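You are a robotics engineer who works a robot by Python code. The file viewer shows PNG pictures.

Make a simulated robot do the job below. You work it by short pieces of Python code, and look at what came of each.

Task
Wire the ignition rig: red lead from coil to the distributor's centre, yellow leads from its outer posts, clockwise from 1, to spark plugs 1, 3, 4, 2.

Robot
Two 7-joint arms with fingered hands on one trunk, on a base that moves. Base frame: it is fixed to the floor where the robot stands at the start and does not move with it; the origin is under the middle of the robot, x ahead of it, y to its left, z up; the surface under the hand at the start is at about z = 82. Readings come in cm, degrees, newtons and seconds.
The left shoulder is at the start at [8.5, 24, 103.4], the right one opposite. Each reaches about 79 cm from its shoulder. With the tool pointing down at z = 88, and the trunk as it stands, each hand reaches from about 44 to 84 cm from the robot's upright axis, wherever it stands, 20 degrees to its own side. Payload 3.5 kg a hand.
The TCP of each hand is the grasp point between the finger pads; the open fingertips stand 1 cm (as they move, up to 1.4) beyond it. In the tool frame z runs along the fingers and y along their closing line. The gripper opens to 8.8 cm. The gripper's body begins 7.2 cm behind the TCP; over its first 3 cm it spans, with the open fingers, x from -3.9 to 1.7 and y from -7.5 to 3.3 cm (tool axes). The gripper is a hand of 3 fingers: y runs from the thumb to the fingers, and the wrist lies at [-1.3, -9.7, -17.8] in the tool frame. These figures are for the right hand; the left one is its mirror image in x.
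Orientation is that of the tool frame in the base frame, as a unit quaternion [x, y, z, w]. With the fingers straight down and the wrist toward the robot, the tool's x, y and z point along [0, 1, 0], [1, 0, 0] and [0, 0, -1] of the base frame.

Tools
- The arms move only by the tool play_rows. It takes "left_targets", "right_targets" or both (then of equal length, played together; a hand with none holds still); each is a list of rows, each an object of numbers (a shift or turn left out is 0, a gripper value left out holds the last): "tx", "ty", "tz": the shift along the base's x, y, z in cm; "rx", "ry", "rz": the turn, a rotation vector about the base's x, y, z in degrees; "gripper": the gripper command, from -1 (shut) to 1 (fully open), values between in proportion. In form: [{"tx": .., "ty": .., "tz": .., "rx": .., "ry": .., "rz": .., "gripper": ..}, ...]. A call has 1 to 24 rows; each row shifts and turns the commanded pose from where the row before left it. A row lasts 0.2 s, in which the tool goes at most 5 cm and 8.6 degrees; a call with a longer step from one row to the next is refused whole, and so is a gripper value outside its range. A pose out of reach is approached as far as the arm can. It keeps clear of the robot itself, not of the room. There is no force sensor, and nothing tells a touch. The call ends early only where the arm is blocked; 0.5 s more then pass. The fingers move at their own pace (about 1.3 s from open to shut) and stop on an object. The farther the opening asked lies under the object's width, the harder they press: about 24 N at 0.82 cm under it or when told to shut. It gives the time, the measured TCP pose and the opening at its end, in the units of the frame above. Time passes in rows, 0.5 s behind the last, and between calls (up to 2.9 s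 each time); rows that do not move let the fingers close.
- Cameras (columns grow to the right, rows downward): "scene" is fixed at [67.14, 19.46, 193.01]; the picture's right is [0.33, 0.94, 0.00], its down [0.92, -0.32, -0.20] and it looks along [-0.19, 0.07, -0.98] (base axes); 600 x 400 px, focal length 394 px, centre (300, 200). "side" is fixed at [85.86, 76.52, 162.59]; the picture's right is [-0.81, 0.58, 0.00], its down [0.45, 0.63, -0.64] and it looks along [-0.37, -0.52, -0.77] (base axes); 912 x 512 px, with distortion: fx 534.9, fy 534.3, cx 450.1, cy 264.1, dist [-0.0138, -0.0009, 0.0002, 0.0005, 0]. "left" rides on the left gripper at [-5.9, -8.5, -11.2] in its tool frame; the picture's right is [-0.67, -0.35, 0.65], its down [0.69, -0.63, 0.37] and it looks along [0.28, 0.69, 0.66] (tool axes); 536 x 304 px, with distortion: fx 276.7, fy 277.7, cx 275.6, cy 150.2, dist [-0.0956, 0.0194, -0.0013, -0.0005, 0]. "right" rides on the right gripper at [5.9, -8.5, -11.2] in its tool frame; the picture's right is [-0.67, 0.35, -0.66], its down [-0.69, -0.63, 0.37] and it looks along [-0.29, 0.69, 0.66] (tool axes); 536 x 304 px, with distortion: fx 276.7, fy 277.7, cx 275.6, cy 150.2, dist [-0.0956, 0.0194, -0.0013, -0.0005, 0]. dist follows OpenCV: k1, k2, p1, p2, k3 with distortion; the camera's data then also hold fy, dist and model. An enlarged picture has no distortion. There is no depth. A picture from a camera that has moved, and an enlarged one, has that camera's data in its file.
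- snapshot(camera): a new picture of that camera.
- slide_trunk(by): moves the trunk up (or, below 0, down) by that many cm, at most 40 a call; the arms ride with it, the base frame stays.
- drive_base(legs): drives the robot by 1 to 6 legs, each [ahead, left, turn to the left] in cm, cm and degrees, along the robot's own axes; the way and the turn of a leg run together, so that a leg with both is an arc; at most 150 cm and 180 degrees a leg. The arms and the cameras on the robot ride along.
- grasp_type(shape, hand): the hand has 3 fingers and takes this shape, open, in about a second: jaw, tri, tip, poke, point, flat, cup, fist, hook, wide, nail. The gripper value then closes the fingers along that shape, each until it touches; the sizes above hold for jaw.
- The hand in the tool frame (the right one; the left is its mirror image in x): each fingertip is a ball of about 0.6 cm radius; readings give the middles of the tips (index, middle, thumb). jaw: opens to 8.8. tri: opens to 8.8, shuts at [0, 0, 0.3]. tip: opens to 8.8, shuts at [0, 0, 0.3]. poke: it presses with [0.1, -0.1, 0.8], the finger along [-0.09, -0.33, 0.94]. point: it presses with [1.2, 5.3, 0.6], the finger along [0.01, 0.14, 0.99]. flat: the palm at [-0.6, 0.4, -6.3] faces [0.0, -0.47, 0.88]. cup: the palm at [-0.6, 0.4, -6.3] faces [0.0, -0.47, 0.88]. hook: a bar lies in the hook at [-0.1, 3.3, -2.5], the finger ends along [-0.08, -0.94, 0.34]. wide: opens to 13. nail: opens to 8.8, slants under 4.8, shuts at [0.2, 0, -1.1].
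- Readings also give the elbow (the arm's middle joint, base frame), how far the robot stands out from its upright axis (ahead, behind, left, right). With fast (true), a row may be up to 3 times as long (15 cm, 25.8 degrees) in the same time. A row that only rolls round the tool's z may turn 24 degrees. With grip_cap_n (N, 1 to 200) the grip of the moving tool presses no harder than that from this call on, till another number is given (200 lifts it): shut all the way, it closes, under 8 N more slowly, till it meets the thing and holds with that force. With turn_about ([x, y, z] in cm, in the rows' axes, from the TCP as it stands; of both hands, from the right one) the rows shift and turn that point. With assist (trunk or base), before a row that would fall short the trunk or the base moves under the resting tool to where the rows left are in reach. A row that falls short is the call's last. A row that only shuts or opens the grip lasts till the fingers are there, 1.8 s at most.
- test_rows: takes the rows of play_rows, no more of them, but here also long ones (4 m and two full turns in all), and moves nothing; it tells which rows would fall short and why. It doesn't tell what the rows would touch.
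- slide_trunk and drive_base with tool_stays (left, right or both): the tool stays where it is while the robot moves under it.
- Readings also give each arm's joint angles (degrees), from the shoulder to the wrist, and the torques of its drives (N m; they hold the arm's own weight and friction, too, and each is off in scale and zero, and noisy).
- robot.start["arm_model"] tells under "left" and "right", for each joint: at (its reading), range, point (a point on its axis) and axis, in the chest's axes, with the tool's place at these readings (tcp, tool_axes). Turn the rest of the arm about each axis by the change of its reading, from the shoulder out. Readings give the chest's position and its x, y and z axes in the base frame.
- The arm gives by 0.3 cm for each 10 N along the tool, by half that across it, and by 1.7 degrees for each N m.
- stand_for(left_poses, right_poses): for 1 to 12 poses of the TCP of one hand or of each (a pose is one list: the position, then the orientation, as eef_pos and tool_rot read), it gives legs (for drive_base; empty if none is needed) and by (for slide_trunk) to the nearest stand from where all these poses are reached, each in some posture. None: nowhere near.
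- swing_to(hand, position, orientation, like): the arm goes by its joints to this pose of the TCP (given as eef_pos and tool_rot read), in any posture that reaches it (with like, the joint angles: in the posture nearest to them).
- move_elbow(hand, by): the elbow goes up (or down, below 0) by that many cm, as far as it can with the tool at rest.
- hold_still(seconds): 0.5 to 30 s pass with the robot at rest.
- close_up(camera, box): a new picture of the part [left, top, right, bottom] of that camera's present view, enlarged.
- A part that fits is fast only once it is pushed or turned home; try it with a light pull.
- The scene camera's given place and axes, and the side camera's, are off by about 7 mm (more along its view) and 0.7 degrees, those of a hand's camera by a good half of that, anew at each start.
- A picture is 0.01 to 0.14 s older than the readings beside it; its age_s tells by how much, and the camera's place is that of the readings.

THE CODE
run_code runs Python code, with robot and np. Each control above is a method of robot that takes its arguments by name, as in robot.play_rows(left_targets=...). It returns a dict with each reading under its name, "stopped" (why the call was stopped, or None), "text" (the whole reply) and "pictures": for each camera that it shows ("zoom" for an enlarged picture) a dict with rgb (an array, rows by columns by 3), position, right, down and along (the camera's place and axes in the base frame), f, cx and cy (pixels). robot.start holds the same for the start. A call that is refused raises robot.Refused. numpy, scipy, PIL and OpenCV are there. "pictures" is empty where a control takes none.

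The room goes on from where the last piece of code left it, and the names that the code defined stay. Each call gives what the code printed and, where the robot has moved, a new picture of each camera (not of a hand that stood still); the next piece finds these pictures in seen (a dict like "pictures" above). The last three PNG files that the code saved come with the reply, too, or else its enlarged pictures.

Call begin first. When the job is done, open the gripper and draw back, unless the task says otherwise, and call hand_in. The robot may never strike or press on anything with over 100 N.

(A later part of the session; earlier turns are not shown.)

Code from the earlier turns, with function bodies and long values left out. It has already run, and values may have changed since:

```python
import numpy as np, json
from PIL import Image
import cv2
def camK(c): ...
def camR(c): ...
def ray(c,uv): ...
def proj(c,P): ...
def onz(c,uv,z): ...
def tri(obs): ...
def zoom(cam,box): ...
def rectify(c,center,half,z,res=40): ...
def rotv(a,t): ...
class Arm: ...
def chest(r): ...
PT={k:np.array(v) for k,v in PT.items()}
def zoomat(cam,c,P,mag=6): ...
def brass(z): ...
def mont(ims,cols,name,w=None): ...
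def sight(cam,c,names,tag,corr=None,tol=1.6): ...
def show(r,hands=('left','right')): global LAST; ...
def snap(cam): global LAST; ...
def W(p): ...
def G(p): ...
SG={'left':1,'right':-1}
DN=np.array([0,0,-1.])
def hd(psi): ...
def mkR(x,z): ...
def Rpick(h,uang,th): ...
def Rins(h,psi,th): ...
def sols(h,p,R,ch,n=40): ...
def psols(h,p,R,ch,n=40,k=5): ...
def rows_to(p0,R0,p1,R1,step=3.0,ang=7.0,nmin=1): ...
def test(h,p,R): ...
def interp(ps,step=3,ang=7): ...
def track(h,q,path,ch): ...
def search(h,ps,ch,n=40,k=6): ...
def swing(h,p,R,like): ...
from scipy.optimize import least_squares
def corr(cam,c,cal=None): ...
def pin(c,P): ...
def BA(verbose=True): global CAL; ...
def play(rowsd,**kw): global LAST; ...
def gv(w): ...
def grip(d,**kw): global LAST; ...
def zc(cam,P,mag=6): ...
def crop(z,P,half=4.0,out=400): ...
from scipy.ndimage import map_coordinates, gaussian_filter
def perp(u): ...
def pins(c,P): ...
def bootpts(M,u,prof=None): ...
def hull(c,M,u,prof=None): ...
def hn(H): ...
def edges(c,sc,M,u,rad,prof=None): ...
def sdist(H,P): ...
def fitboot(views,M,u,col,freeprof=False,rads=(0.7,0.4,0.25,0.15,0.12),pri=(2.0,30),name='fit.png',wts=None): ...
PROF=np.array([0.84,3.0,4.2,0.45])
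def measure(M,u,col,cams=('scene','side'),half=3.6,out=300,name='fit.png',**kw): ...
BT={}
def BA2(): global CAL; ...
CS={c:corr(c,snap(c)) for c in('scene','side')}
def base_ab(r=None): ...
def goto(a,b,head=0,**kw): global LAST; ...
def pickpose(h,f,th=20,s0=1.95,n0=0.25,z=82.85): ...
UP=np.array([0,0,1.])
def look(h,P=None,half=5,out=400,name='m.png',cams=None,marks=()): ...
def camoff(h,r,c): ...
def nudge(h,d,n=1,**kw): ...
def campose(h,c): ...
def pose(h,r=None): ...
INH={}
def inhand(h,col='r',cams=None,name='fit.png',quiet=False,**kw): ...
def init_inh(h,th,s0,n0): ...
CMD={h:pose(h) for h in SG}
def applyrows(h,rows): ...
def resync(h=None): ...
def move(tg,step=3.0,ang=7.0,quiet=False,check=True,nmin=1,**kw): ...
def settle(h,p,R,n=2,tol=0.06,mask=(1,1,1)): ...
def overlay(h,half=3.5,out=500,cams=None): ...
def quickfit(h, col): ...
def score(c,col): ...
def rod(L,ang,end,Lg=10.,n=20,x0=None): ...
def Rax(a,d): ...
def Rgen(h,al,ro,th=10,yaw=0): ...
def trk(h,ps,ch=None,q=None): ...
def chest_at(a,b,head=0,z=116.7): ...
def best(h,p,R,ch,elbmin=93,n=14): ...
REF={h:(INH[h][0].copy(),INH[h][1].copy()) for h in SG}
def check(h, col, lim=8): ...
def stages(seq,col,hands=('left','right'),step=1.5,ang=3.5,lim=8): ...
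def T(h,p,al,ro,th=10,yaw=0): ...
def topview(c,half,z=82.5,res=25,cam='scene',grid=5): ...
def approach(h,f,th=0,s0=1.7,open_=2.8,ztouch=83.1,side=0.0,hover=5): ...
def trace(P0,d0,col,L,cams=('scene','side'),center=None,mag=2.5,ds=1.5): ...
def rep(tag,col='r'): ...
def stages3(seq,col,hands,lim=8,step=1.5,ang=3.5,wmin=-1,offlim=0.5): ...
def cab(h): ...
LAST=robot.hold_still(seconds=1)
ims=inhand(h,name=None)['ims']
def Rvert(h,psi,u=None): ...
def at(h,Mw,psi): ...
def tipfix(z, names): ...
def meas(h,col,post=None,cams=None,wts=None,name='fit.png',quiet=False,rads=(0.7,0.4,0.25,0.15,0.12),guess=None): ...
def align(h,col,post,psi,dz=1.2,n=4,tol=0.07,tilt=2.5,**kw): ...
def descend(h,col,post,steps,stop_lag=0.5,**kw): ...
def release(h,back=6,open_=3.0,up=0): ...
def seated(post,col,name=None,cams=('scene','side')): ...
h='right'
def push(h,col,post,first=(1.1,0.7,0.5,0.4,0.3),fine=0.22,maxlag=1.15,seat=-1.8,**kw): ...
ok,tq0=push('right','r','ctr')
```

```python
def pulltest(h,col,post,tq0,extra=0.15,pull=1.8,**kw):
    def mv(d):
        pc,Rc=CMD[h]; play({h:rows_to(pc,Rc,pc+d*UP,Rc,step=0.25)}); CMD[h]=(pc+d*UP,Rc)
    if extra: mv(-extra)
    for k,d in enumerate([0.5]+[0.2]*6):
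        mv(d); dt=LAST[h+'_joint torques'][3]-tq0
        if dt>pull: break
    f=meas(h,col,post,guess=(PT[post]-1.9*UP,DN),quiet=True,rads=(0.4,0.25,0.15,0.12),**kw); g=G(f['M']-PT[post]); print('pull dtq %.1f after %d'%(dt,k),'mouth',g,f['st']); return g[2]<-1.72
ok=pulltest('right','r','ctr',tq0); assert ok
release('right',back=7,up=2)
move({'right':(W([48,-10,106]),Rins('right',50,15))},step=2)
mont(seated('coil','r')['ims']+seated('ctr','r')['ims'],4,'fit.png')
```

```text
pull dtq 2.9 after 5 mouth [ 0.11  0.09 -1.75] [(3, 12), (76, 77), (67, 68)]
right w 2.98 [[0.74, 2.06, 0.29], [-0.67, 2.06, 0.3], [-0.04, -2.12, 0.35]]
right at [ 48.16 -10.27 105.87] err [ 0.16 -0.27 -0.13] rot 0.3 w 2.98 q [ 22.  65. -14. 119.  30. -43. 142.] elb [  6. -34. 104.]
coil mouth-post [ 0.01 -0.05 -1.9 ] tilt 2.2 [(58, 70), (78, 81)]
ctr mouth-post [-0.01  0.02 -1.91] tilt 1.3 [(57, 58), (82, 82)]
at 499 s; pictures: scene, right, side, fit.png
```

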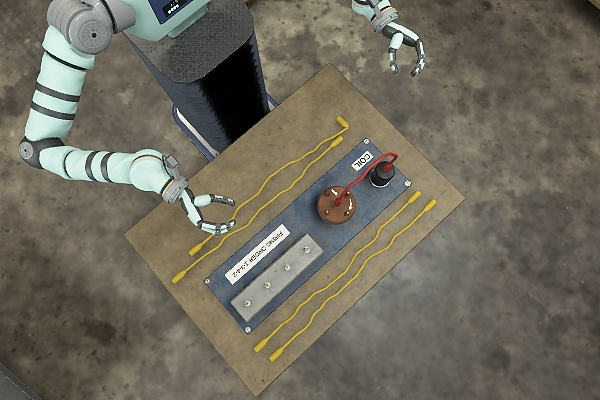

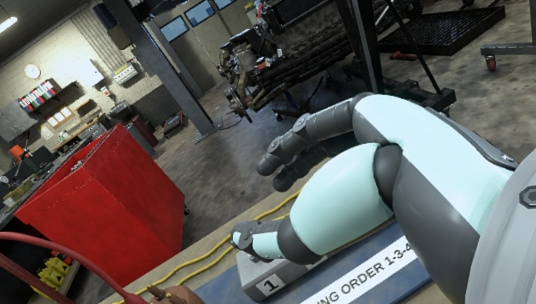

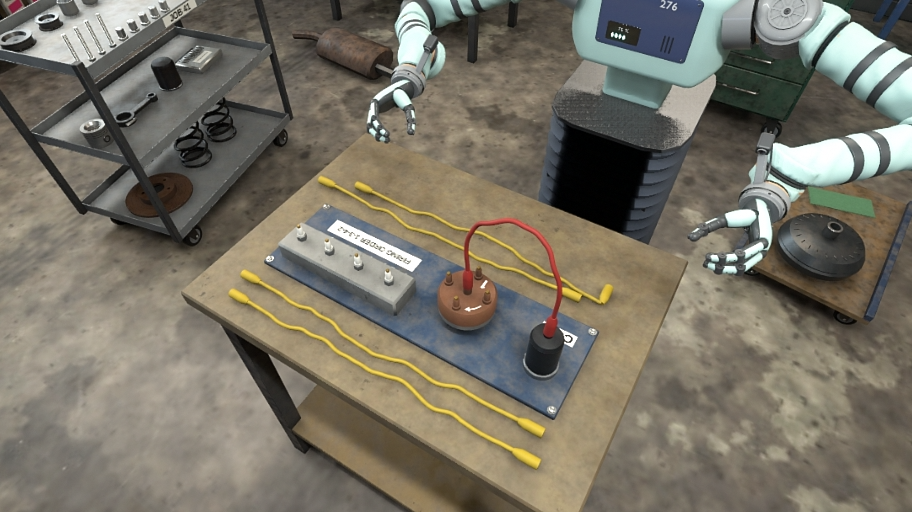

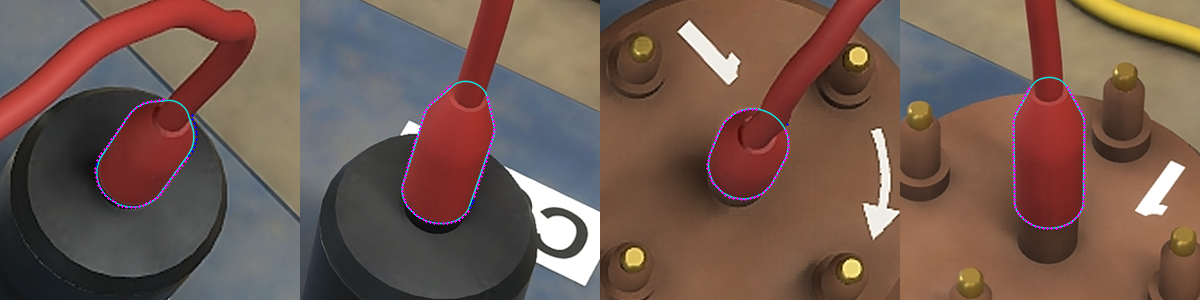

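```python
move({'left':(W([44,50,112]),Rins('left',-40,30))},step=2)
swing('left',W([38,50,112]),Rpick('left',90,0),[65,80,-50,120,95,-95,90]); resync('left')
move({'right':(W([42,-16,108]),Rpick('right',-90,0))},quiet=True)
goto(-8,5); resync()
ims=[]
for n,uv,a in [('Y1L',(339,118),180),('Y1R',(190,254),-90),('Y2L',(341,137),90),('Y2R',(174,282),-90)]:
    f=measure(onz(CS['scene'],uv,82.85),hd(a),'y',name=None,rads=(1.0,0.7,0.4,0.25,0.15,0.12),half=5,out=220); BT[n]=f; ims+=f['ims']
    print(n,G(f['M']),G(f['u']),f['st'])
mont(ims,8,'fit.png')
```

```text
TEST: left hand would fall short: row 4, 5, 6 (row 4: joint 3, 5 at its end (1 is at the shoulder); short by 0.6 cm and 1.0 degrees; another posture of the arm reaches the last pose; with assist the robot looks for a place from which the rows are in reach)
left fingertips at the last pose, as now bent (base frame): [[22.5, 64.9, 112.8], [21.8, 65.1, 111.6], [20.7, 60.9, 112.3]]
Traceback (most recent call last):
  File "code72", line 2, in <module>
    move({'left':(W([44,50,112]),Rins('left',-40,30))},step=2)
    ~~~~^^^^^^^^^^^^^^^^^^^^^^^^^^^^^^^^^^^^^^^^^^^^^^^^^^^^^^
  File "code27", line 16, in move
    if 'every row is in reach' not in t['text']: print('TEST:',t['text']); raise RuntimeError('not in reach')
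                                                                           ^^^^^^^^^^^^^^^^^^^^^^^^^^^^^^^^^^
RuntimeError: not in reach
at 499 s; pictures: scene, side
```

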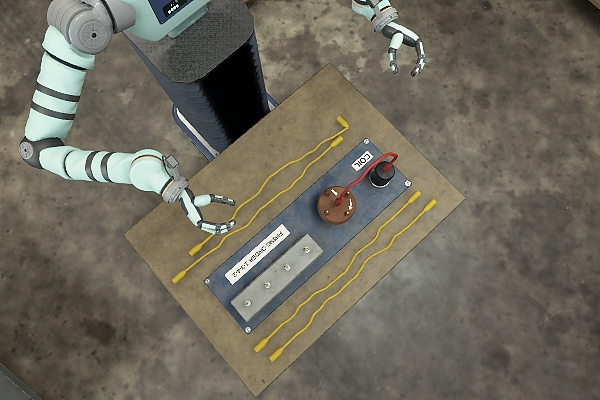

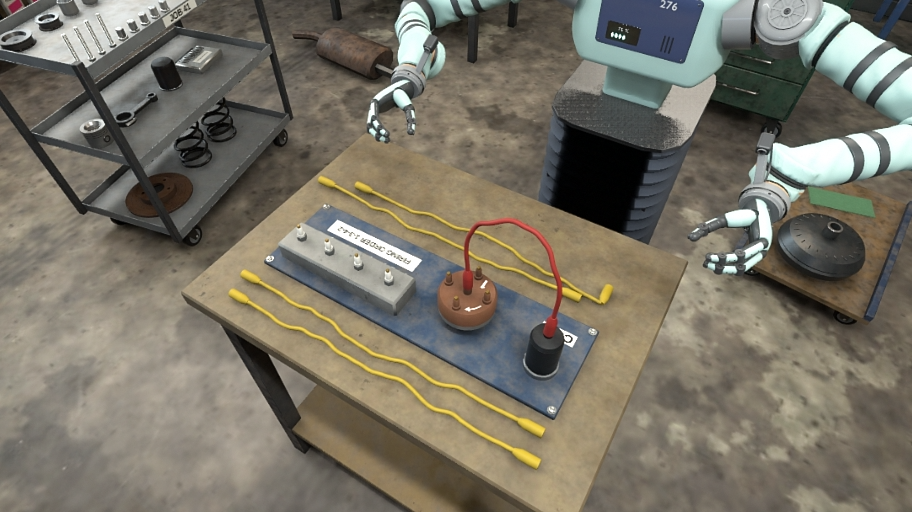

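```python
goto(-22,16); resync()
swing('left',W([30,48,112]),Rpick('left',90,0),[65,80,-50,120,95,-95,90]); resync('left')
move({'right':(W([28,-14,108]),Rpick('right',-90,0))},quiet=True)
goto(-22,5); goto(-8,5); resync()
ims=[]
for n,uv,a in [('Y1L',(339,118),180),('Y1R',(190,254),-90),('Y2L',(341,137),90),('Y2R',(174,282),-90)]:
    f=measure(onz(CS['scene'],uv,82.85),hd(a),'y',name=None,rads=(1.0,0.7,0.4,0.25,0.15,0.12),half=5,out=220); BT[n]=f; ims+=f['ims']
    print(n,G(f['M']),G(f['u']),f['st'])
mont(ims,8,'fit.png')
```

```text
base [-21.79  16.44   0.85] stopped None
ik [ 72.  83. -43. 108. 104. -93.  70.] 0.0
t 503.8 stopped None base [-26.43, 6.75, 23.6] chest [-25.43, 6.8, 116.41]
  left [9.12, 55.93, 112.02] [0.555, 0.832, -0.002, 0.002] w 3.06 q [74.5, 84.4, -44.1, 108.7, 105.8, -92.7, 70.9] elb [-27.05, 60.48, 121.96]
base [-22.15   4.4    0.85] stopped None
base [-7.44  5.17  0.95] stopped None
Y1L [41.66 31.24 82.83] [-1.   -0.03 -0.  ] [(72, 96), (86, 86)]
Y1R [ 43.61 -26.5   82.89] [-0.01 -1.    0.  ] [(91, 104), (96, 96)]
Y2L [46.93 27.66 82.8 ] [ 0.03  1.   -0.01] [(102, 102), (67, 69)]
Y2R [ 46.41 -34.61  82.88] [ 0.01 -1.   -0.01] [(106, 106), (88, 97)]
at 510 s; pictures: scene, right, left, side, fit.png
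```

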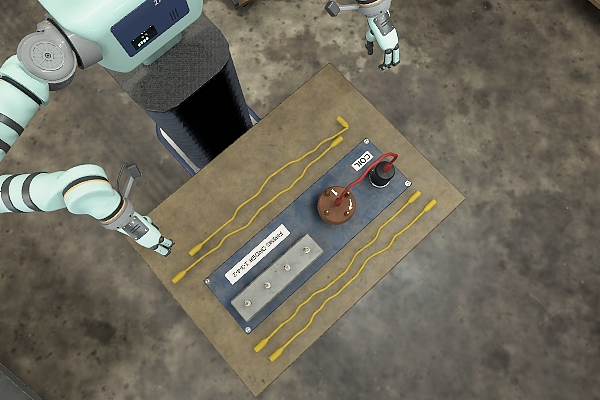

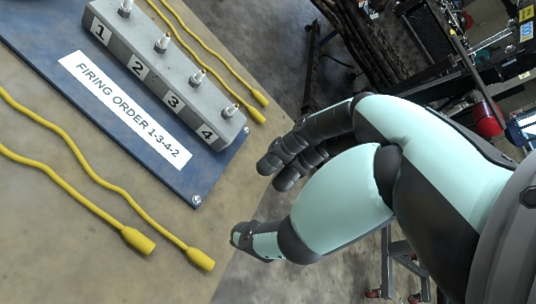

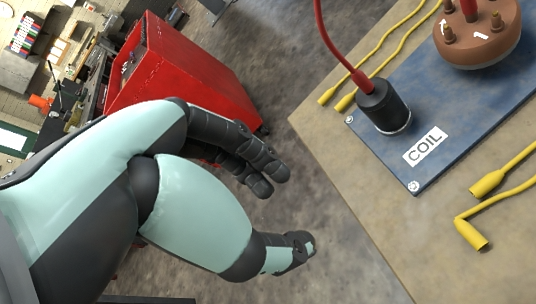

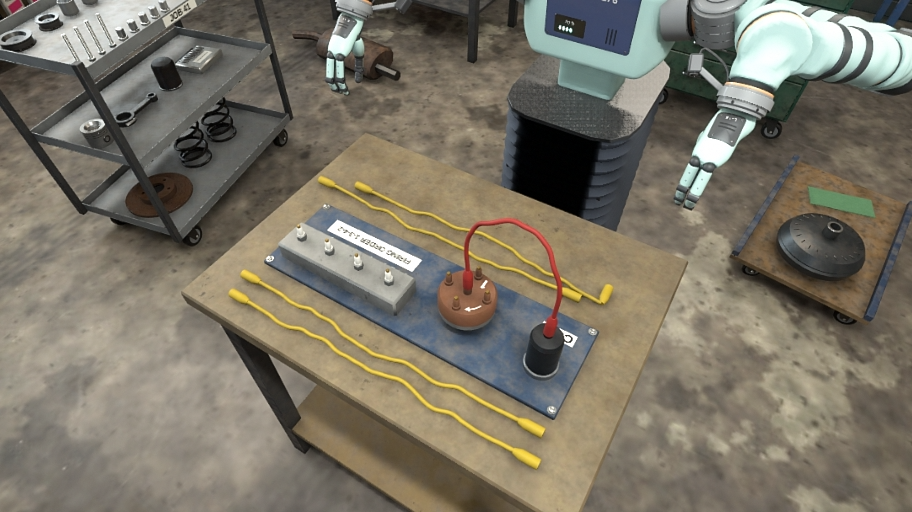

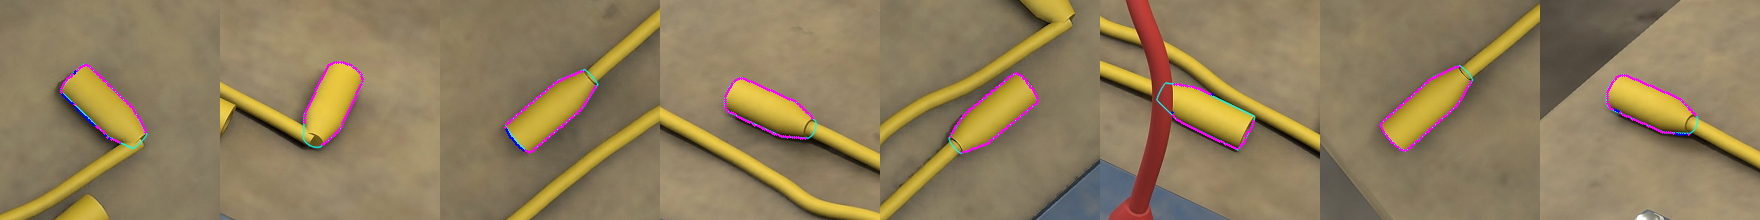

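```python
h='left'; f=BT['Y1L']
def pickpose(h,f,th=20,s0=1.95,n0=0.25,z=82.85):
    u=G(f['u']); ang=np.degrees(np.arctan2(u[1],u[0])); uu=hd(ang)
    C=f['M']-1.5*f['u']; p=C+uu*(1.5-s0); p[2]=z+n0
    return p,Rpick(h,ang,th)
p,R=pickpose(h,f,0,1.7,0.3)
trk(h,[(W([42,36,98]),Rpick(h,135,0)),(p+5*UP,R),(p,R)])
move({h:(W([42,36,98]),Rpick(h,135,0))},quiet=True)
approach(h,f,s0=1.7,open_=2.8,ztouch=83.1)
grip({h:0},grip_cap_n=8)
tail=f['M']-4.2*f['u']; pc,Rc=CMD[h]
for k in range(1,7):
    dR=Rax(UP,-14.5*k); move({h:(tail+dR@(pc-tail)+W([-0.6*k,0,0.3]),dR@Rc)},step=1,ang=5,quiet=True)
f=inhand(h,'y')
grip({h:2.8})
move({h:(CMD[h][0]+W([0,3,9]),CMD[h][1])},step=1.5,quiet=True)
f=measure(f['M'],f['u'],'y',cams=('scene','side','left')); BT['Y1L']=f; print(G(f['M']),G(f['u']),f['st'])
Image.fromarray(topview((43,28),(8,12),res=30)).save('m.png')
```

```text
[42. 36. 98.] [  74.   74.  -65.  118.   93. -116.  143.] step 10 marg 25 elb [ 17.  53. 118.] wr [ 34.  30. 116.]
  FAIL to [43.36 31.29 88.15]
left w 2.86 [[-0.73, 1.93, 0.31], [0.66, 1.83, 0.33], [-0.02, -1.96, 0.21]]
left down, err [-0.06 -0.01 -0.05] z 83.05
left w 1.42 [[-0.75, 1.11, 0.36], [0.79, 1.13, 0.26], [-0.01, -1.4, 0.2]]
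left mouth [41.85 36.05 83.1 ] u [-0.08  1.    0.05] | in hand [ 1.82 -0.15  0.05] [ 1.    0.01 -0.05] moved [ 0.12 -0.15 -0.2 ] 3.0 deg [(49, 72), (21, 25), (57, 64)] w 1.33 [[-0.62, 0.97, 0.26], [0.79, 1.13, 0.26], [-0.01, -1.4, 0.2]]
left w 2.66 [[-0.82, 1.95, 0.32], [0.69, 1.91, 0.27], [-0.04, -2.16, 0.25]]
[42.03 36.11 82.79] [-0.05  1.    0.01] [(100, 102), (106, 106), (85, 109)]
at 532 s; pictures: scene, left, side, fit.png, m.png
```

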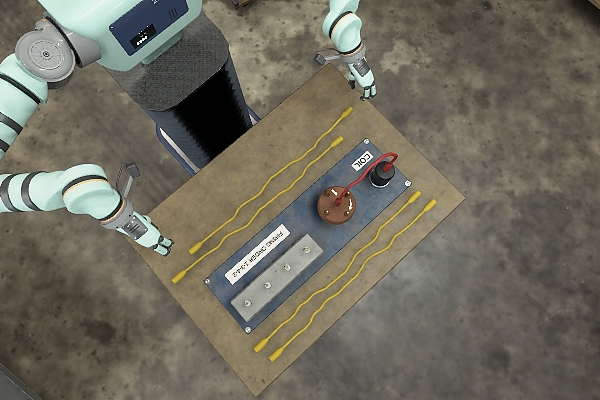

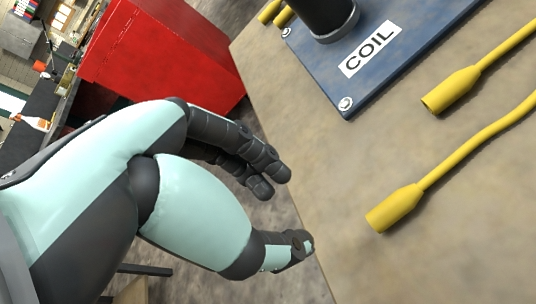

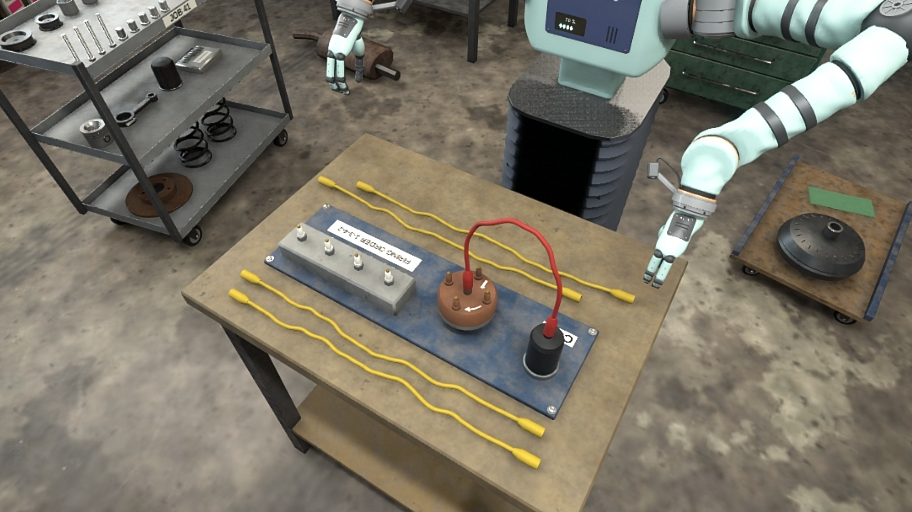

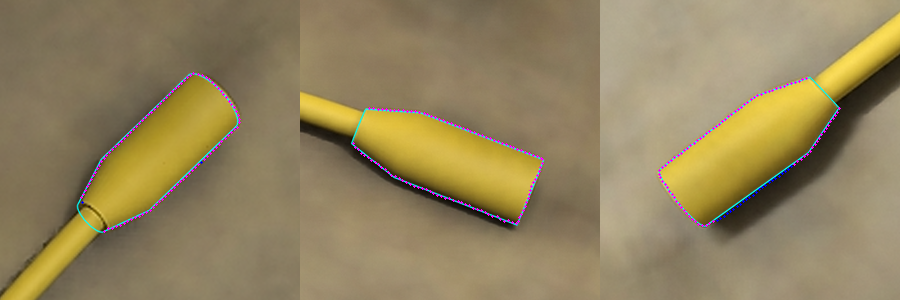

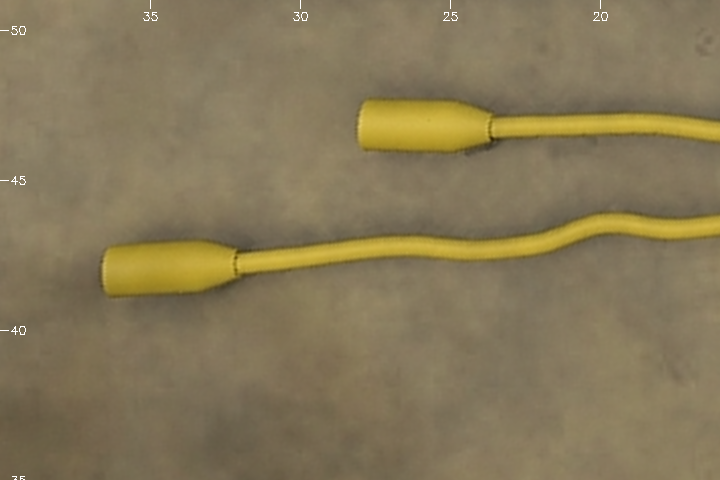

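```python
def pinch(h,f,th=8,s0=5.75,open_=2.0,z=83.05):
    approach(h,f,th=th,s0=s0,open_=open_,ztouch=z)
    grip({h:0},grip_cap_n=12); LAST_=robot.hold_still(seconds=0.5)
    t=np.radians(th); u=np.array([SG[h]*np.cos(t),0,np.sin(t)]); INH[h]=(u*s0+np.array([0,-0.35,0.4]),u)
pinch('left',BT['Y1L']); pinch('right',BT['Y1R'])
LAST=robot.hold_still(seconds=0.5)
move({h:(CMD[h][0]+W([-0.5,-SG[h]*0.5,4]),CMD[h][1])for h in SG},step=0.7,quiet=True)
ims=[]
for h in SG: ims+=inhand(h,'y',name=None,rads=(1.0,0.7,0.4,0.25,0.15,0.12))['ims']; REF[h]=INH[h]; print(cab(h))
mont(ims,6,'fit.png')
```

```text
left w 1.94 [[-0.68, 1.51, 0.37], [0.62, 1.68, 0.37], [-0.02, -1.62, 0.21]]
left down, err [-0.04  0.07  0.16] z 83.21
left w 0.02 [[-0.78, 0.39, 0.43], [0.81, 0.42, 0.48], [-0.06, -1.36, 0.46]]
right w 2.07 [[0.63, 1.61, 0.29], [-0.72, 1.63, 0.32], [0.07, -1.55, 0.21]]
right down, err [ 0.   -0.07  0.07] z 83.12
right w 0.0 [[0.84, 0.53, 0.33], [-0.72, 0.33, 0.52], [-0.02, -1.32, 0.36]]
left mouth [41.06 35.65 86.6 ] u [-0.05  1.   -0.  ] | in hand [ 5.69 -0.35  1.2 ] [0.99 0.   0.14] moved [ 0. -0.  0.] 0.0 deg [(0, 0), (0, 0), (0, 0)] w 0.02 [[-0.88, 0.51, 0.39], [0.81, 0.54, 0.38], [-0.19, -1.08, 0.4]]
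[ 0.   -0.35  0.4 ]
Traceback (most recent call last):
  File "code26", line 8, in inhand
    f=measure(p+R@m,R@u,col,cams=cams or('scene','side',h),name=name,**kw)
  File "code18", line 7, in measure
    f=fitboot(views,M,u,col,name=name,**kw); f['views']=views; return f
  File "code16", line 40, in fitboot
    E=[edges(c,sc,M,u,rad,prof) for c,sc in zip(views,scs)]; a,b=perp(u); C=M-2*u
       ~~~~~^^^^^^^^^^^^^^^^^^^
  File "code16", line 28, in edges
    p=H[k]+e[k]*(t-cum[k])/l[k]; d=np.arange(-rad*s,rad*s,0.5); q=p+np.outer(d,n[k])
                                                                    ~~~~~~~~^^^^^^^^
<run_path>.BrokenOff: this piece has run for an hour
at 554 s; pictures: scene, right, left, side, 1792_zoom.png, 1793_zoom.png, 1795_zoom.png
```

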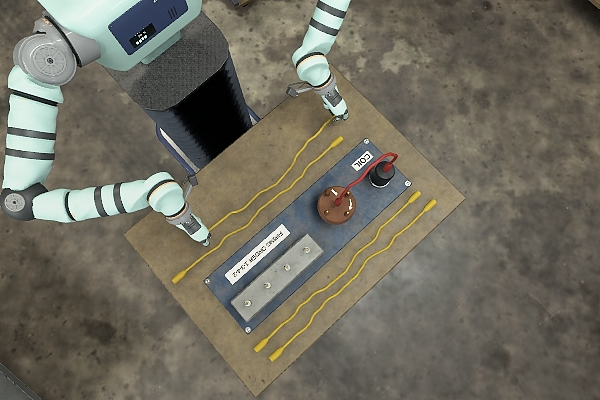

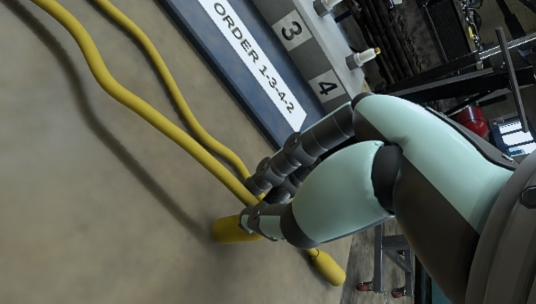

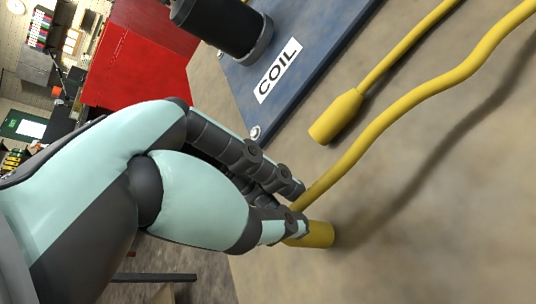

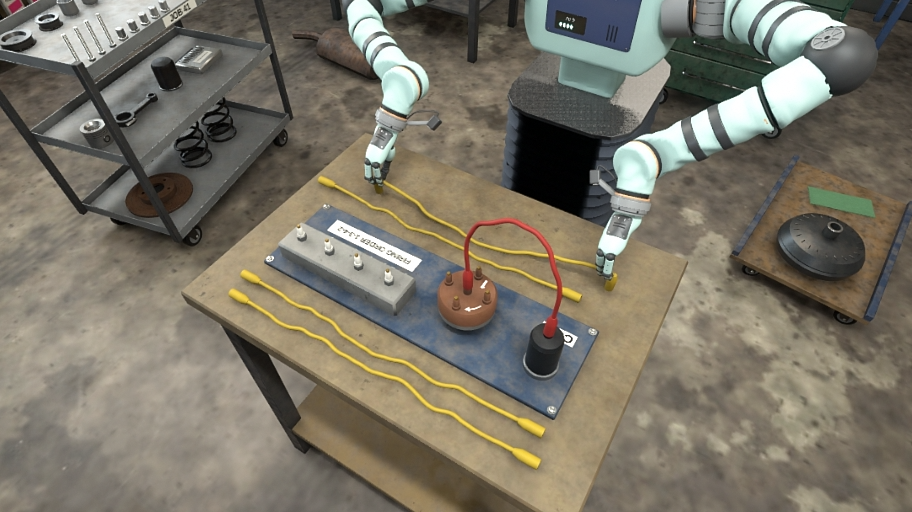

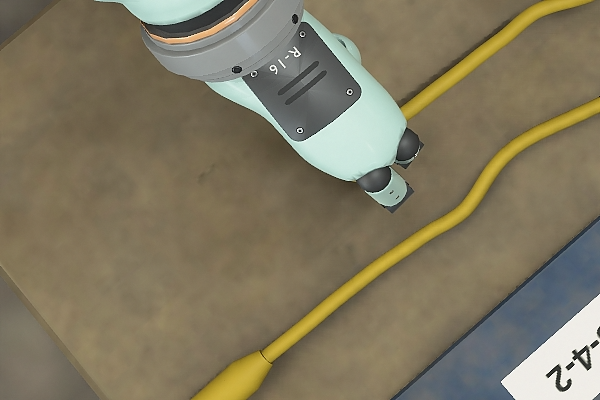

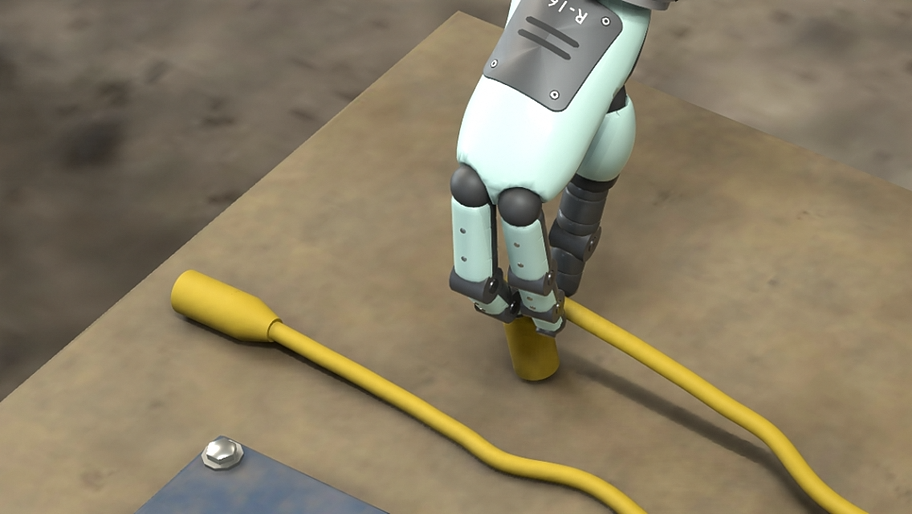

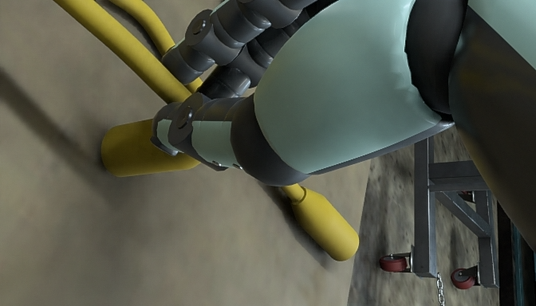

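```python
def edges(c,sc,M,u,rad,prof=None):
    d0=pin(c,M)[1]
    if not d0>6: return np.zeros((0,2))
    H,idx=hull(c,M,u,prof); e,l,n=hn(H); s=c['f']/d0; cum=np.r_[0,np.cumsum(l)]; out=[]
    if cum[-1]>40*s or s>300: return np.zeros((0,2))
    for t in np.arange(0,cum[-1],0.1*s)[:400]:
        k=min(np.searchsorted(cum,t,side='right')-1,len(H)-1)
        if idx[k]>=96 and idx[(k+1)%len(H)]>=96: continue
        p=H[k]+e[k]*(t-cum[k])/l[k]; d=np.arange(-rad*s,rad*s,0.5); q=p+np.outer(d,n[k])
        if len(q)<3 or q.min()<1 or q[:,0].max()>sc.shape[1]-2 or q[:,1].max()>sc.shape[0]-2: continue
        v=map_coordinates(sc,[q[:,1],q[:,0]],order=1); z=np.where((v[:-1]>0)&(v[1:]<=0))[0]
        if not len(z):continue
        j=z[np.argmin(np.abs(d[z]))]; out.append(q[j]+(q[j+1]-q[j])*v[j]/(v[j]-v[j+1]))
    return np.array(out).reshape(-1,2)
def fitboot(views,M,u,col,freeprof=False,rads=(0.7,0.4,0.25,0.15,0.12),pri=(2.0,30),name='fit.png',wts=None):
    M=np.array(M,float);u=np.array(u,float);u/=np.linalg.norm(u);prof=PROF.copy(); M0=M.copy();u0=u.copy()
    scs=[score(c,col) for c in views]; wts=wts or [1]*len(views)
    for rad in rads:
        E=[edges(c,sc,M,u,rad,prof) for c,sc in zip(views,scs)]; a,b=perp(u); C=M-2*u
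        if sum(len(e) for e in E)<8: break
        def un(x):
            uu=u+a*x[3]/2+b*x[4]/2;uu/=np.linalg.norm(uu); return C+x[:3]+2*uu,uu
        def res(x):
            m,uu=un(x);o=[]
            for c,e,w in zip(views,E,wts):
                if len(e): o.append(w*sdist(hull(c,m,uu)[0],e)*pin(c,m)[1]/c['f']/(rad/6))
            o.append((m-2*uu-(M0-2*u0))/pri[0]); o.append((uu-u0)/np.radians(pri[1]))
            return np.concatenate(o)
        lim=max(0.3,1.3*rad)
        s=least_squares(res,np.zeros(5),loss='cauchy',x_scale=0.1,bounds=(-lim,lim),max_nfev=40)
        M,u=un(s.x)
    ims=[];st=[]
    for c,e in zip(views,E):
        im=c['rgb'].copy();H=hull(c,M,u,prof)[0]; cv2.polylines(im,[np.round(np.clip(H,-2000,2000)*8).astype('i4')],True,(0,255,255),1,cv2.LINE_AA,3)
        if len(e):
            d=sdist(H,e)*pin(c,M)[1]/c['f']; st.append((int((np.abs(d)<0.04).sum()),len(d)))
            for p,dd in zip(e,d): cv2.circle(im,(int(round(p[0])),int(round(p[1]))),1,(255,0,255) if abs(dd)<0.04 else (0,0,255),-1)
        else: st.append((0,0))
        ims.append(im)
    if name: mont(ims,len(ims),name)
    return dict(M=M,u=u,prof=prof,ims=ims,st=st)
LAST=robot.hold_still(seconds=0.5); ims=[]
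for h in SG:
    p,R=pose(h); tail=p+R@np.array([SG[h]*1.5,-0.4,0.7])
    f=measure(tail+4.2*DN,DN,'y',cams=('scene','side',h),name=None,half=4.5,out=350,rads=(1.0,0.7,0.4,0.25,0.15,0.12)); ims+=f['ims']
    print(h,G(f['M']),G(f['u']),f['st'],'tail',R.T@(f['M']-4.2*f['u']-p),LAST[h+'_fingertips'])
mont(ims,3,'fit.png')
```

```text
left [41.38 31.34 82.17] [ 0.02  0.01 -1.  ] [(2, 2), (70, 70), (45, 64)] tail [ 1.34 -0.31  0.87] [[-0.88, 0.51, 0.39], [0.81, 0.54, 0.38], [-0.19, -1.08, 0.4]]
right [ 42.49 -21.65  82.32] [ 0.01 -0.   -1.  ] [(0, 2), (30, 49), (36, 60)] tail [-1.12 -0.61  0.47] [[0.84, 0.53, 0.33], [-0.71, 0.37, 0.39], [0.02, -1.28, 0.3]]
at 558 s; pictures: scene, side, fit.png
```

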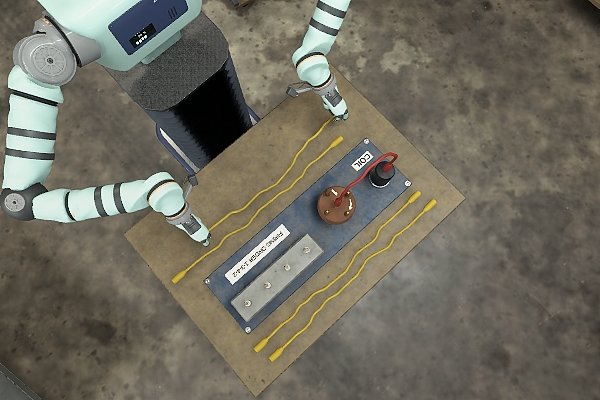

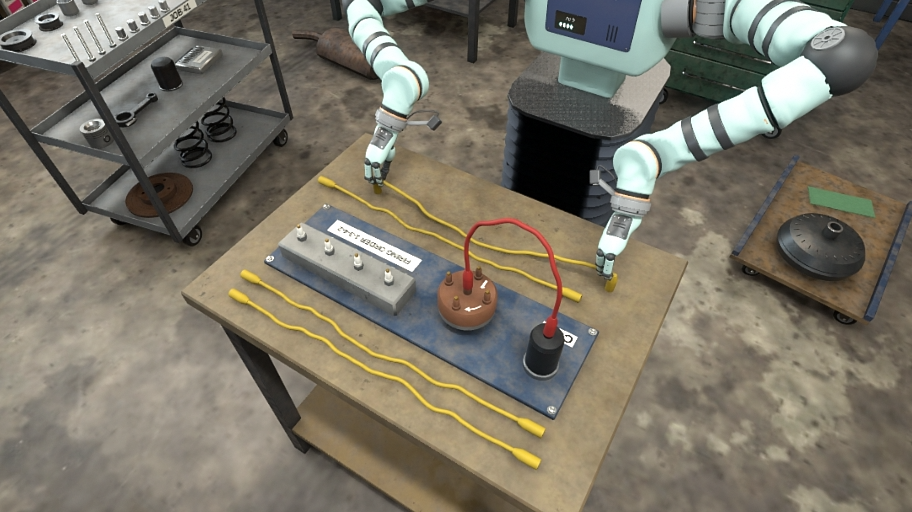

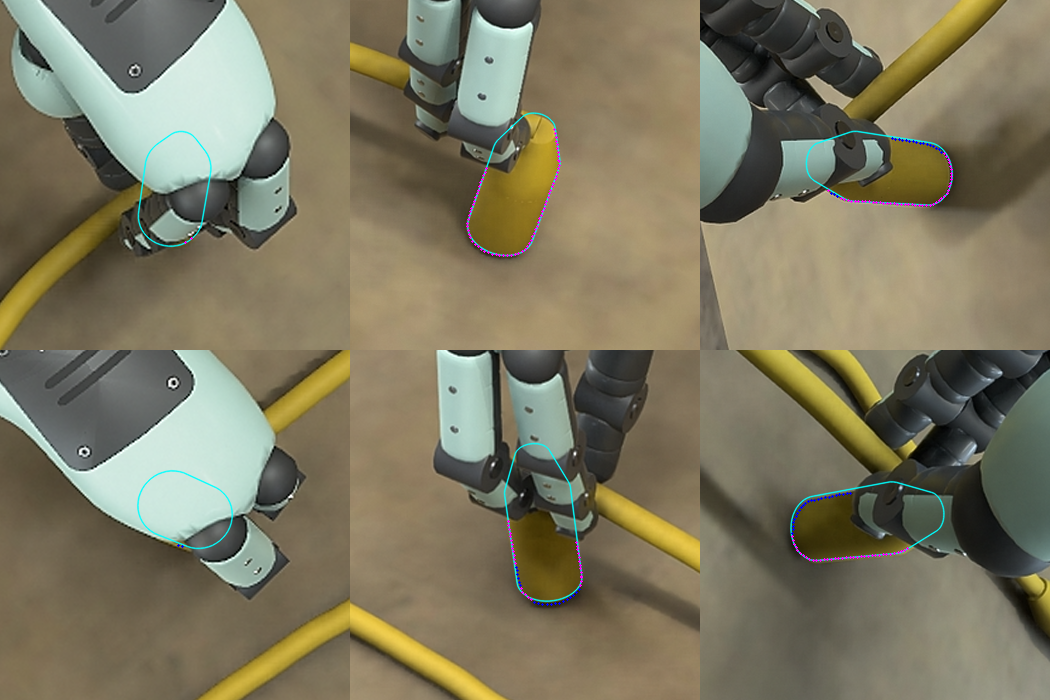

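```python
TAIL={'left':np.array([1.34,-0.35,0.8]),'right':np.array([-1.2,-0.5,0.6])}
def dangle(h):
    p,R=pose(h); d=R.T@DN; INH[h]=(TAIL[h]+4.2*d,d)
def measd(h,col='y',post=None,quiet=False,**kw):
    dangle(h); f=meas(h,col,post,quiet=True,**kw); t=INH[h][0]-4.2*INH[h][1]; n=[s[0] for s in f['st']]
    good=sum(sorted(n)[-2:])>70 and sorted(n)[-2]>15
    if not quiet: print(' ',h,'mouth',G(f['M']-(PT[post] if post else 0)),'tilt %.1f'%np.degrees(np.arccos(-f['u'][2])),'tail',t,'moved %.2f'%np.linalg.norm(t-TAIL[h]),n,np.round(LAST[h+'_joint angles']).astype(int),'elb',G(LAST[h+'_elbow']).round(0))
    f['dt']=np.linalg.norm(t-TAIL[h]); f['good']=good
    if good: TAIL[h]=t
    return f
def stagesd(seq,hands=('left','right'),step=1.5,ang=3.5):
    for k,tg in enumerate(seq):
        move(tg,step=step,ang=ang,quiet=True); print(k); fs=[measd(h,name=None) for h in hands]
        if any(f['dt']>0.7 or sum(s[0] for s in f['st'])<45 for f in fs): print('HALT'); break
    mont([i for f in fs for i in f['ims']],3,'fit.png')
seq=[{'left':T('left',[40,29,96],0,0,8),'right':T('right',[41,-19.5,96],0,0,8)},
     {'left':T('left',[41,27.5,102],30,5,8),'right':T('right',[42,-18,102],30,5,8)},
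     {'left':T('left',[43,24,105],60,20,8),'right':T('right',[44,-14.5,105],60,20,8)},
     {'left':T('left',[46,19,106],90,40,8),'right':T('right',[48,-9,106],90,40,8)}]
trk('left',[s['left'] for s in seq]+[(W([57,12,102]),Rins('left',-45,5)),(W([57,12,96.5]),Rins('left',-45,5))])
trk('right',[s['right'] for s in seq]+[(W([64.3,-2.5,102]),Rins('right',45,5)),(W([64.3,-2.5,94]),Rins('right',45,5))])
stagesd(seq)
```

```text
[40. 29. 96.] [ 110.   72. -116.  126.   68.  -68.  109.] step 3 marg 17 elb [ 19.  49. 129.] wr [ 30.  28. 114.]
   [ 41.  28. 102.] [ 105.   89. -106.  127.   64.  -39.  102.] step 6 marg 16 elb [ 12.  54. 128.] wr [ 30.  35. 117.]
   [ 43.  24. 105.] [ 75.  89. -80. 130.  16. -34. 158.] step 12 marg 13 elb [ 11.  56. 122.] wr [ 28.  35. 113.]
   [ 46.  19. 106.] [ 35.  52. -37. 128.   9. -65. 169.] step 10 marg 3 elb [ 13.  50. 101.] wr [ 27.  26. 107.]
   [ 57.  12. 102.] [ 42.  24. -35.  96.  -9. -54. 161.] step 7 marg 5 elb [18. 37. 95.] wr [ 38.  18. 102.]
   [57. 12. 96.] [ 37.  19. -33.  90. -22. -44. 161.] step 6 marg 10 elb [15. 35. 93.] wr [38. 18. 97.]
   [ 41. -20.  96.] [ 58.  72. -52. 125.  76. -99.  95.] step 4 marg 18 elb [ 17. -43. 114.] wr [ 31. -18. 114.]
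   [ 42. -18. 102.] [ 46.  83. -35. 125.  79. -64.  87.] step 7 marg 18 elb [ 11. -46. 116.] wr [ 31. -25. 117.]
   [ 44. -14. 105.] [ 28.  72. -21. 127.  51. -46. 112.] step 6 marg 16 elb [  9. -46. 109.] wr [ 29. -25. 113.]
   [ 48.  -9. 106.] [ 24.  32. -16. 125.  17. -60. 137.] step 6 marg 16 elb [ 11. -33.  93.] wr [ 29. -16. 107.]
   [ 64.  -2. 102.] [ 46.  13. -18.  78. -10. -37. 138.] step 9 marg 18 elb [ 20. -21.  95.] wr [ 45.  -8. 102.]
   [64. -2. 94.] [ 41.   6. -12.  67. -31. -21. 142.] step 8 marg 29 elb [ 18. -18.  93.] wr [45. -8. 94.]
0
  left mouth [39.95 30.94 91.19] tilt 2.7 tail [ 1.49 -0.15  0.8 ] moved 0.25 [3, 74, 44] [ 112   71 -119  126   68  -67  109] elb [ 18.  49. 130.]
  right mouth [ 40.5  -20.65  91.33] tilt 1.7 tail [-1.17 -0.56  0.68] moved 0.11 [9, 56, 23] [ 58  72 -53 125  76 -98  96] elb [ 17. -43. 114.]
1
  left mouth [40.83 28.53 96.71] tilt 3.6 tail [ 1.42 -0.15  0.83] moved 0.08 [23, 78, 55] [ 108   88 -110  126   64  -38  103] elb [ 12.  54. 129.]
  right mouth [ 41.57 -18.97  96.92] tilt 0.6 tail [-1.26 -0.56  0.72] moved 0.09 [6, 72, 29] [ 47  83 -37 124  80 -62  87] elb [ 11. -46. 116.]
2
  left mouth [43.16 24.49 99.38] tilt 3.3 tail [ 1.45 -0.12  0.78] moved 0.07 [50, 74, 3] [ 80  89 -85 130  15 -34 160] elb [ 11.  56. 123.]
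  right mouth [ 43.76 -14.62  99.25] tilt 1.8 tail [-1.22 -0.52  0.67] moved 0.07 [27, 87, 35] [ 29  73 -22 127  50 -46 112] elb [  9. -46. 109.]
3
  left mouth [ 46.33  18.35 100.32] tilt 3.1 tail [ 1.47 -0.14  0.93] moved 0.16 [63, 80, 41] [ 38  54 -39 128   9 -65 172] elb [ 13.  51. 102.]
  right mouth [ 47.96  -8.54 100.37] tilt 2.3 tail [-1.54 -0.44  0.63] moved 0.33 [36, 92, 1] [ 25  35 -18 125  16 -60 140] elb [ 11. -34.  94.]
at 585 s; pictures: scene, right, left, side, fit.png
```

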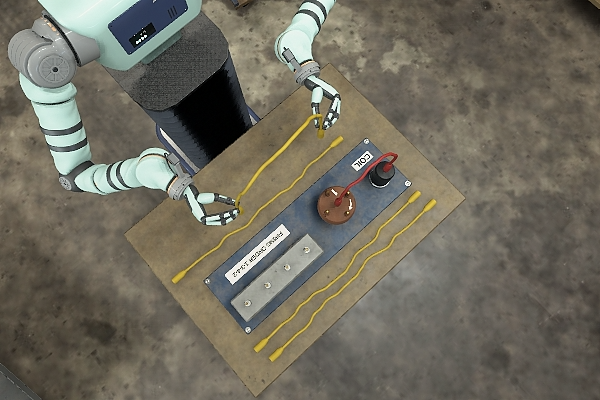

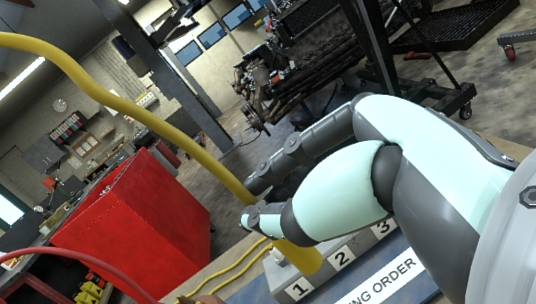

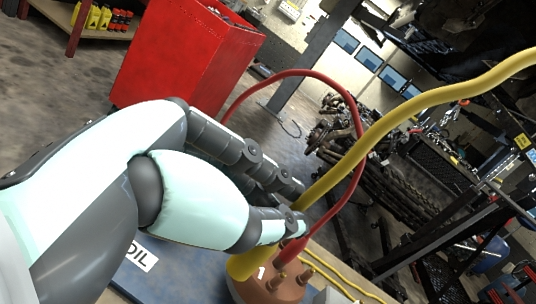

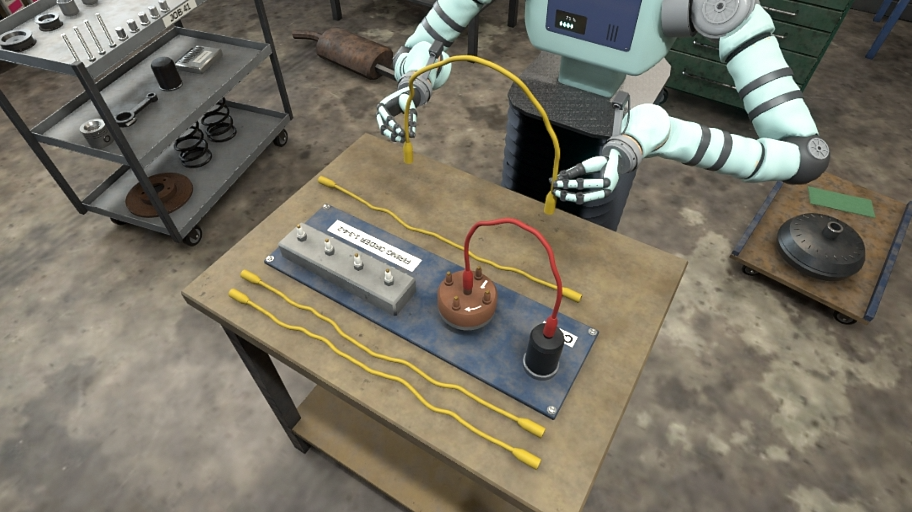

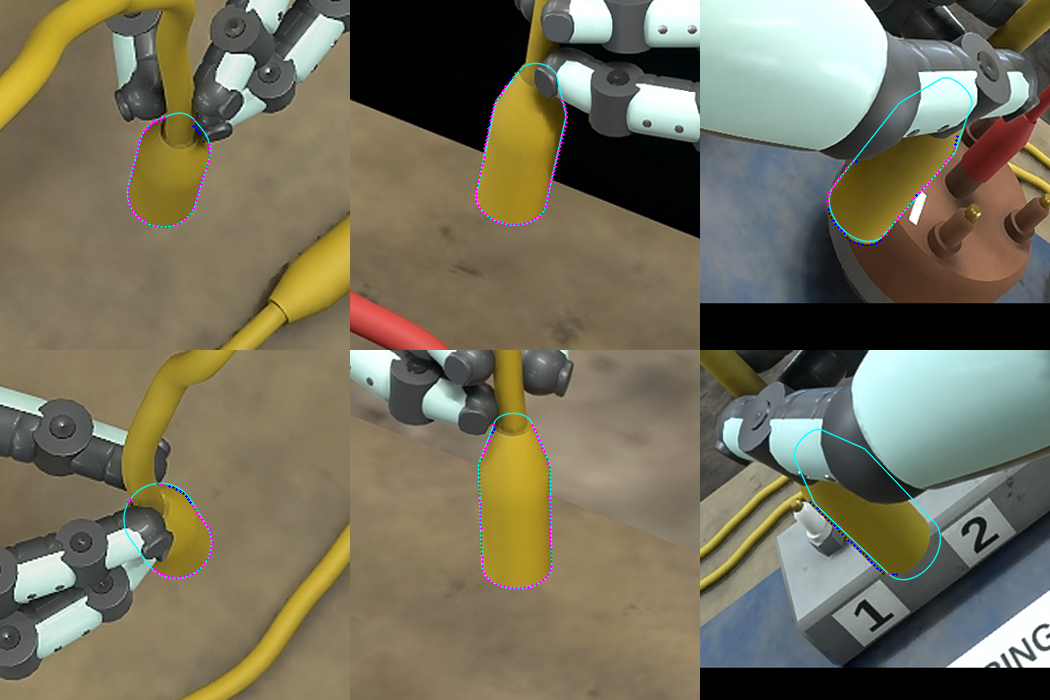

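```python
def atd(h,Mw,psi,th=8):
    R=Rins(h,psi,th); return (np.array(Mw)+4.2*UP-R@TAIL[h],R)
def alignd(h,post,dz=1.2,n=5,tol=0.08,**kw):
    for k in range(n):
        global LAST; LAST=robot.hold_still(seconds=0.5)
        f=measd(h,'y',post,**kw); e=f['M']-(PT[post]+dz*UP)
        if not f['good']: print('poor fit'); return False
        if np.hypot(e[0],e[1])<tol and abs(e[2])<0.3: return True
        move({h:(CMD[h][0]-e*0.9,CMD[h][1])},step=0.5,quiet=True)
    return False
stagesd([{'left':(W([52,16,104]),Rins('left',-55,8)),'right':(W([56,-10,104]),Rins('right',45,8))},
         {'left':atd('left',PT['A']+3*UP,-55),'right':(W([61,-9,102]),Rins('right',45,8))}],step=1.0)
ok=alignd('left','A'); print(ok)
```

```text
0
  left mouth [52.24 15.49 98.48] tilt 2.0 tail [ 1.38 -0.13  0.79] moved 0.17 [44, 56, 2] [ 38  40 -33 112  10 -50 151] elb [15. 45. 98.]
  right mouth [55.64 -9.57 98.29] tilt 2.6 tail [-1.49 -0.52  0.66] moved 0.10 [25, 89, 19] [ 33  30 -18 107  10 -53 138] elb [ 14. -31.  94.]
1
  left mouth [57.69 11.85 96.  ] tilt 2.6 tail [ 1.43 -0.13  0.89] moved 0.11 [37, 51, 42] [ 43  29 -33  95   5 -42 146] elb [18. 40. 97.]
  right mouth [60.92 -8.39 96.38] tilt 1.3 tail [-1.42 -0.6   0.78] moved 0.17 [22, 76, 1] [ 39  26 -20  92   5 -44 138] elb [ 18. -29.  95.]
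  left mouth [0.07 0.12 3.34] tilt 0.4 tail [ 1.37 -0.11  0.86] moved 0.06 [20, 53, 33] [ 43  29 -33  96   5 -42 146] elb [18. 40. 97.]
  left mouth [ 0.03 -0.03  1.23] tilt 0.6 tail [ 1.39 -0.2   0.91] moved 0.10 [17, 52, 53] [ 41  27 -33  93   1 -39 145] elb [17. 39. 96.]
True
at 604 s; pictures: scene, right, left, side, fit.png
```

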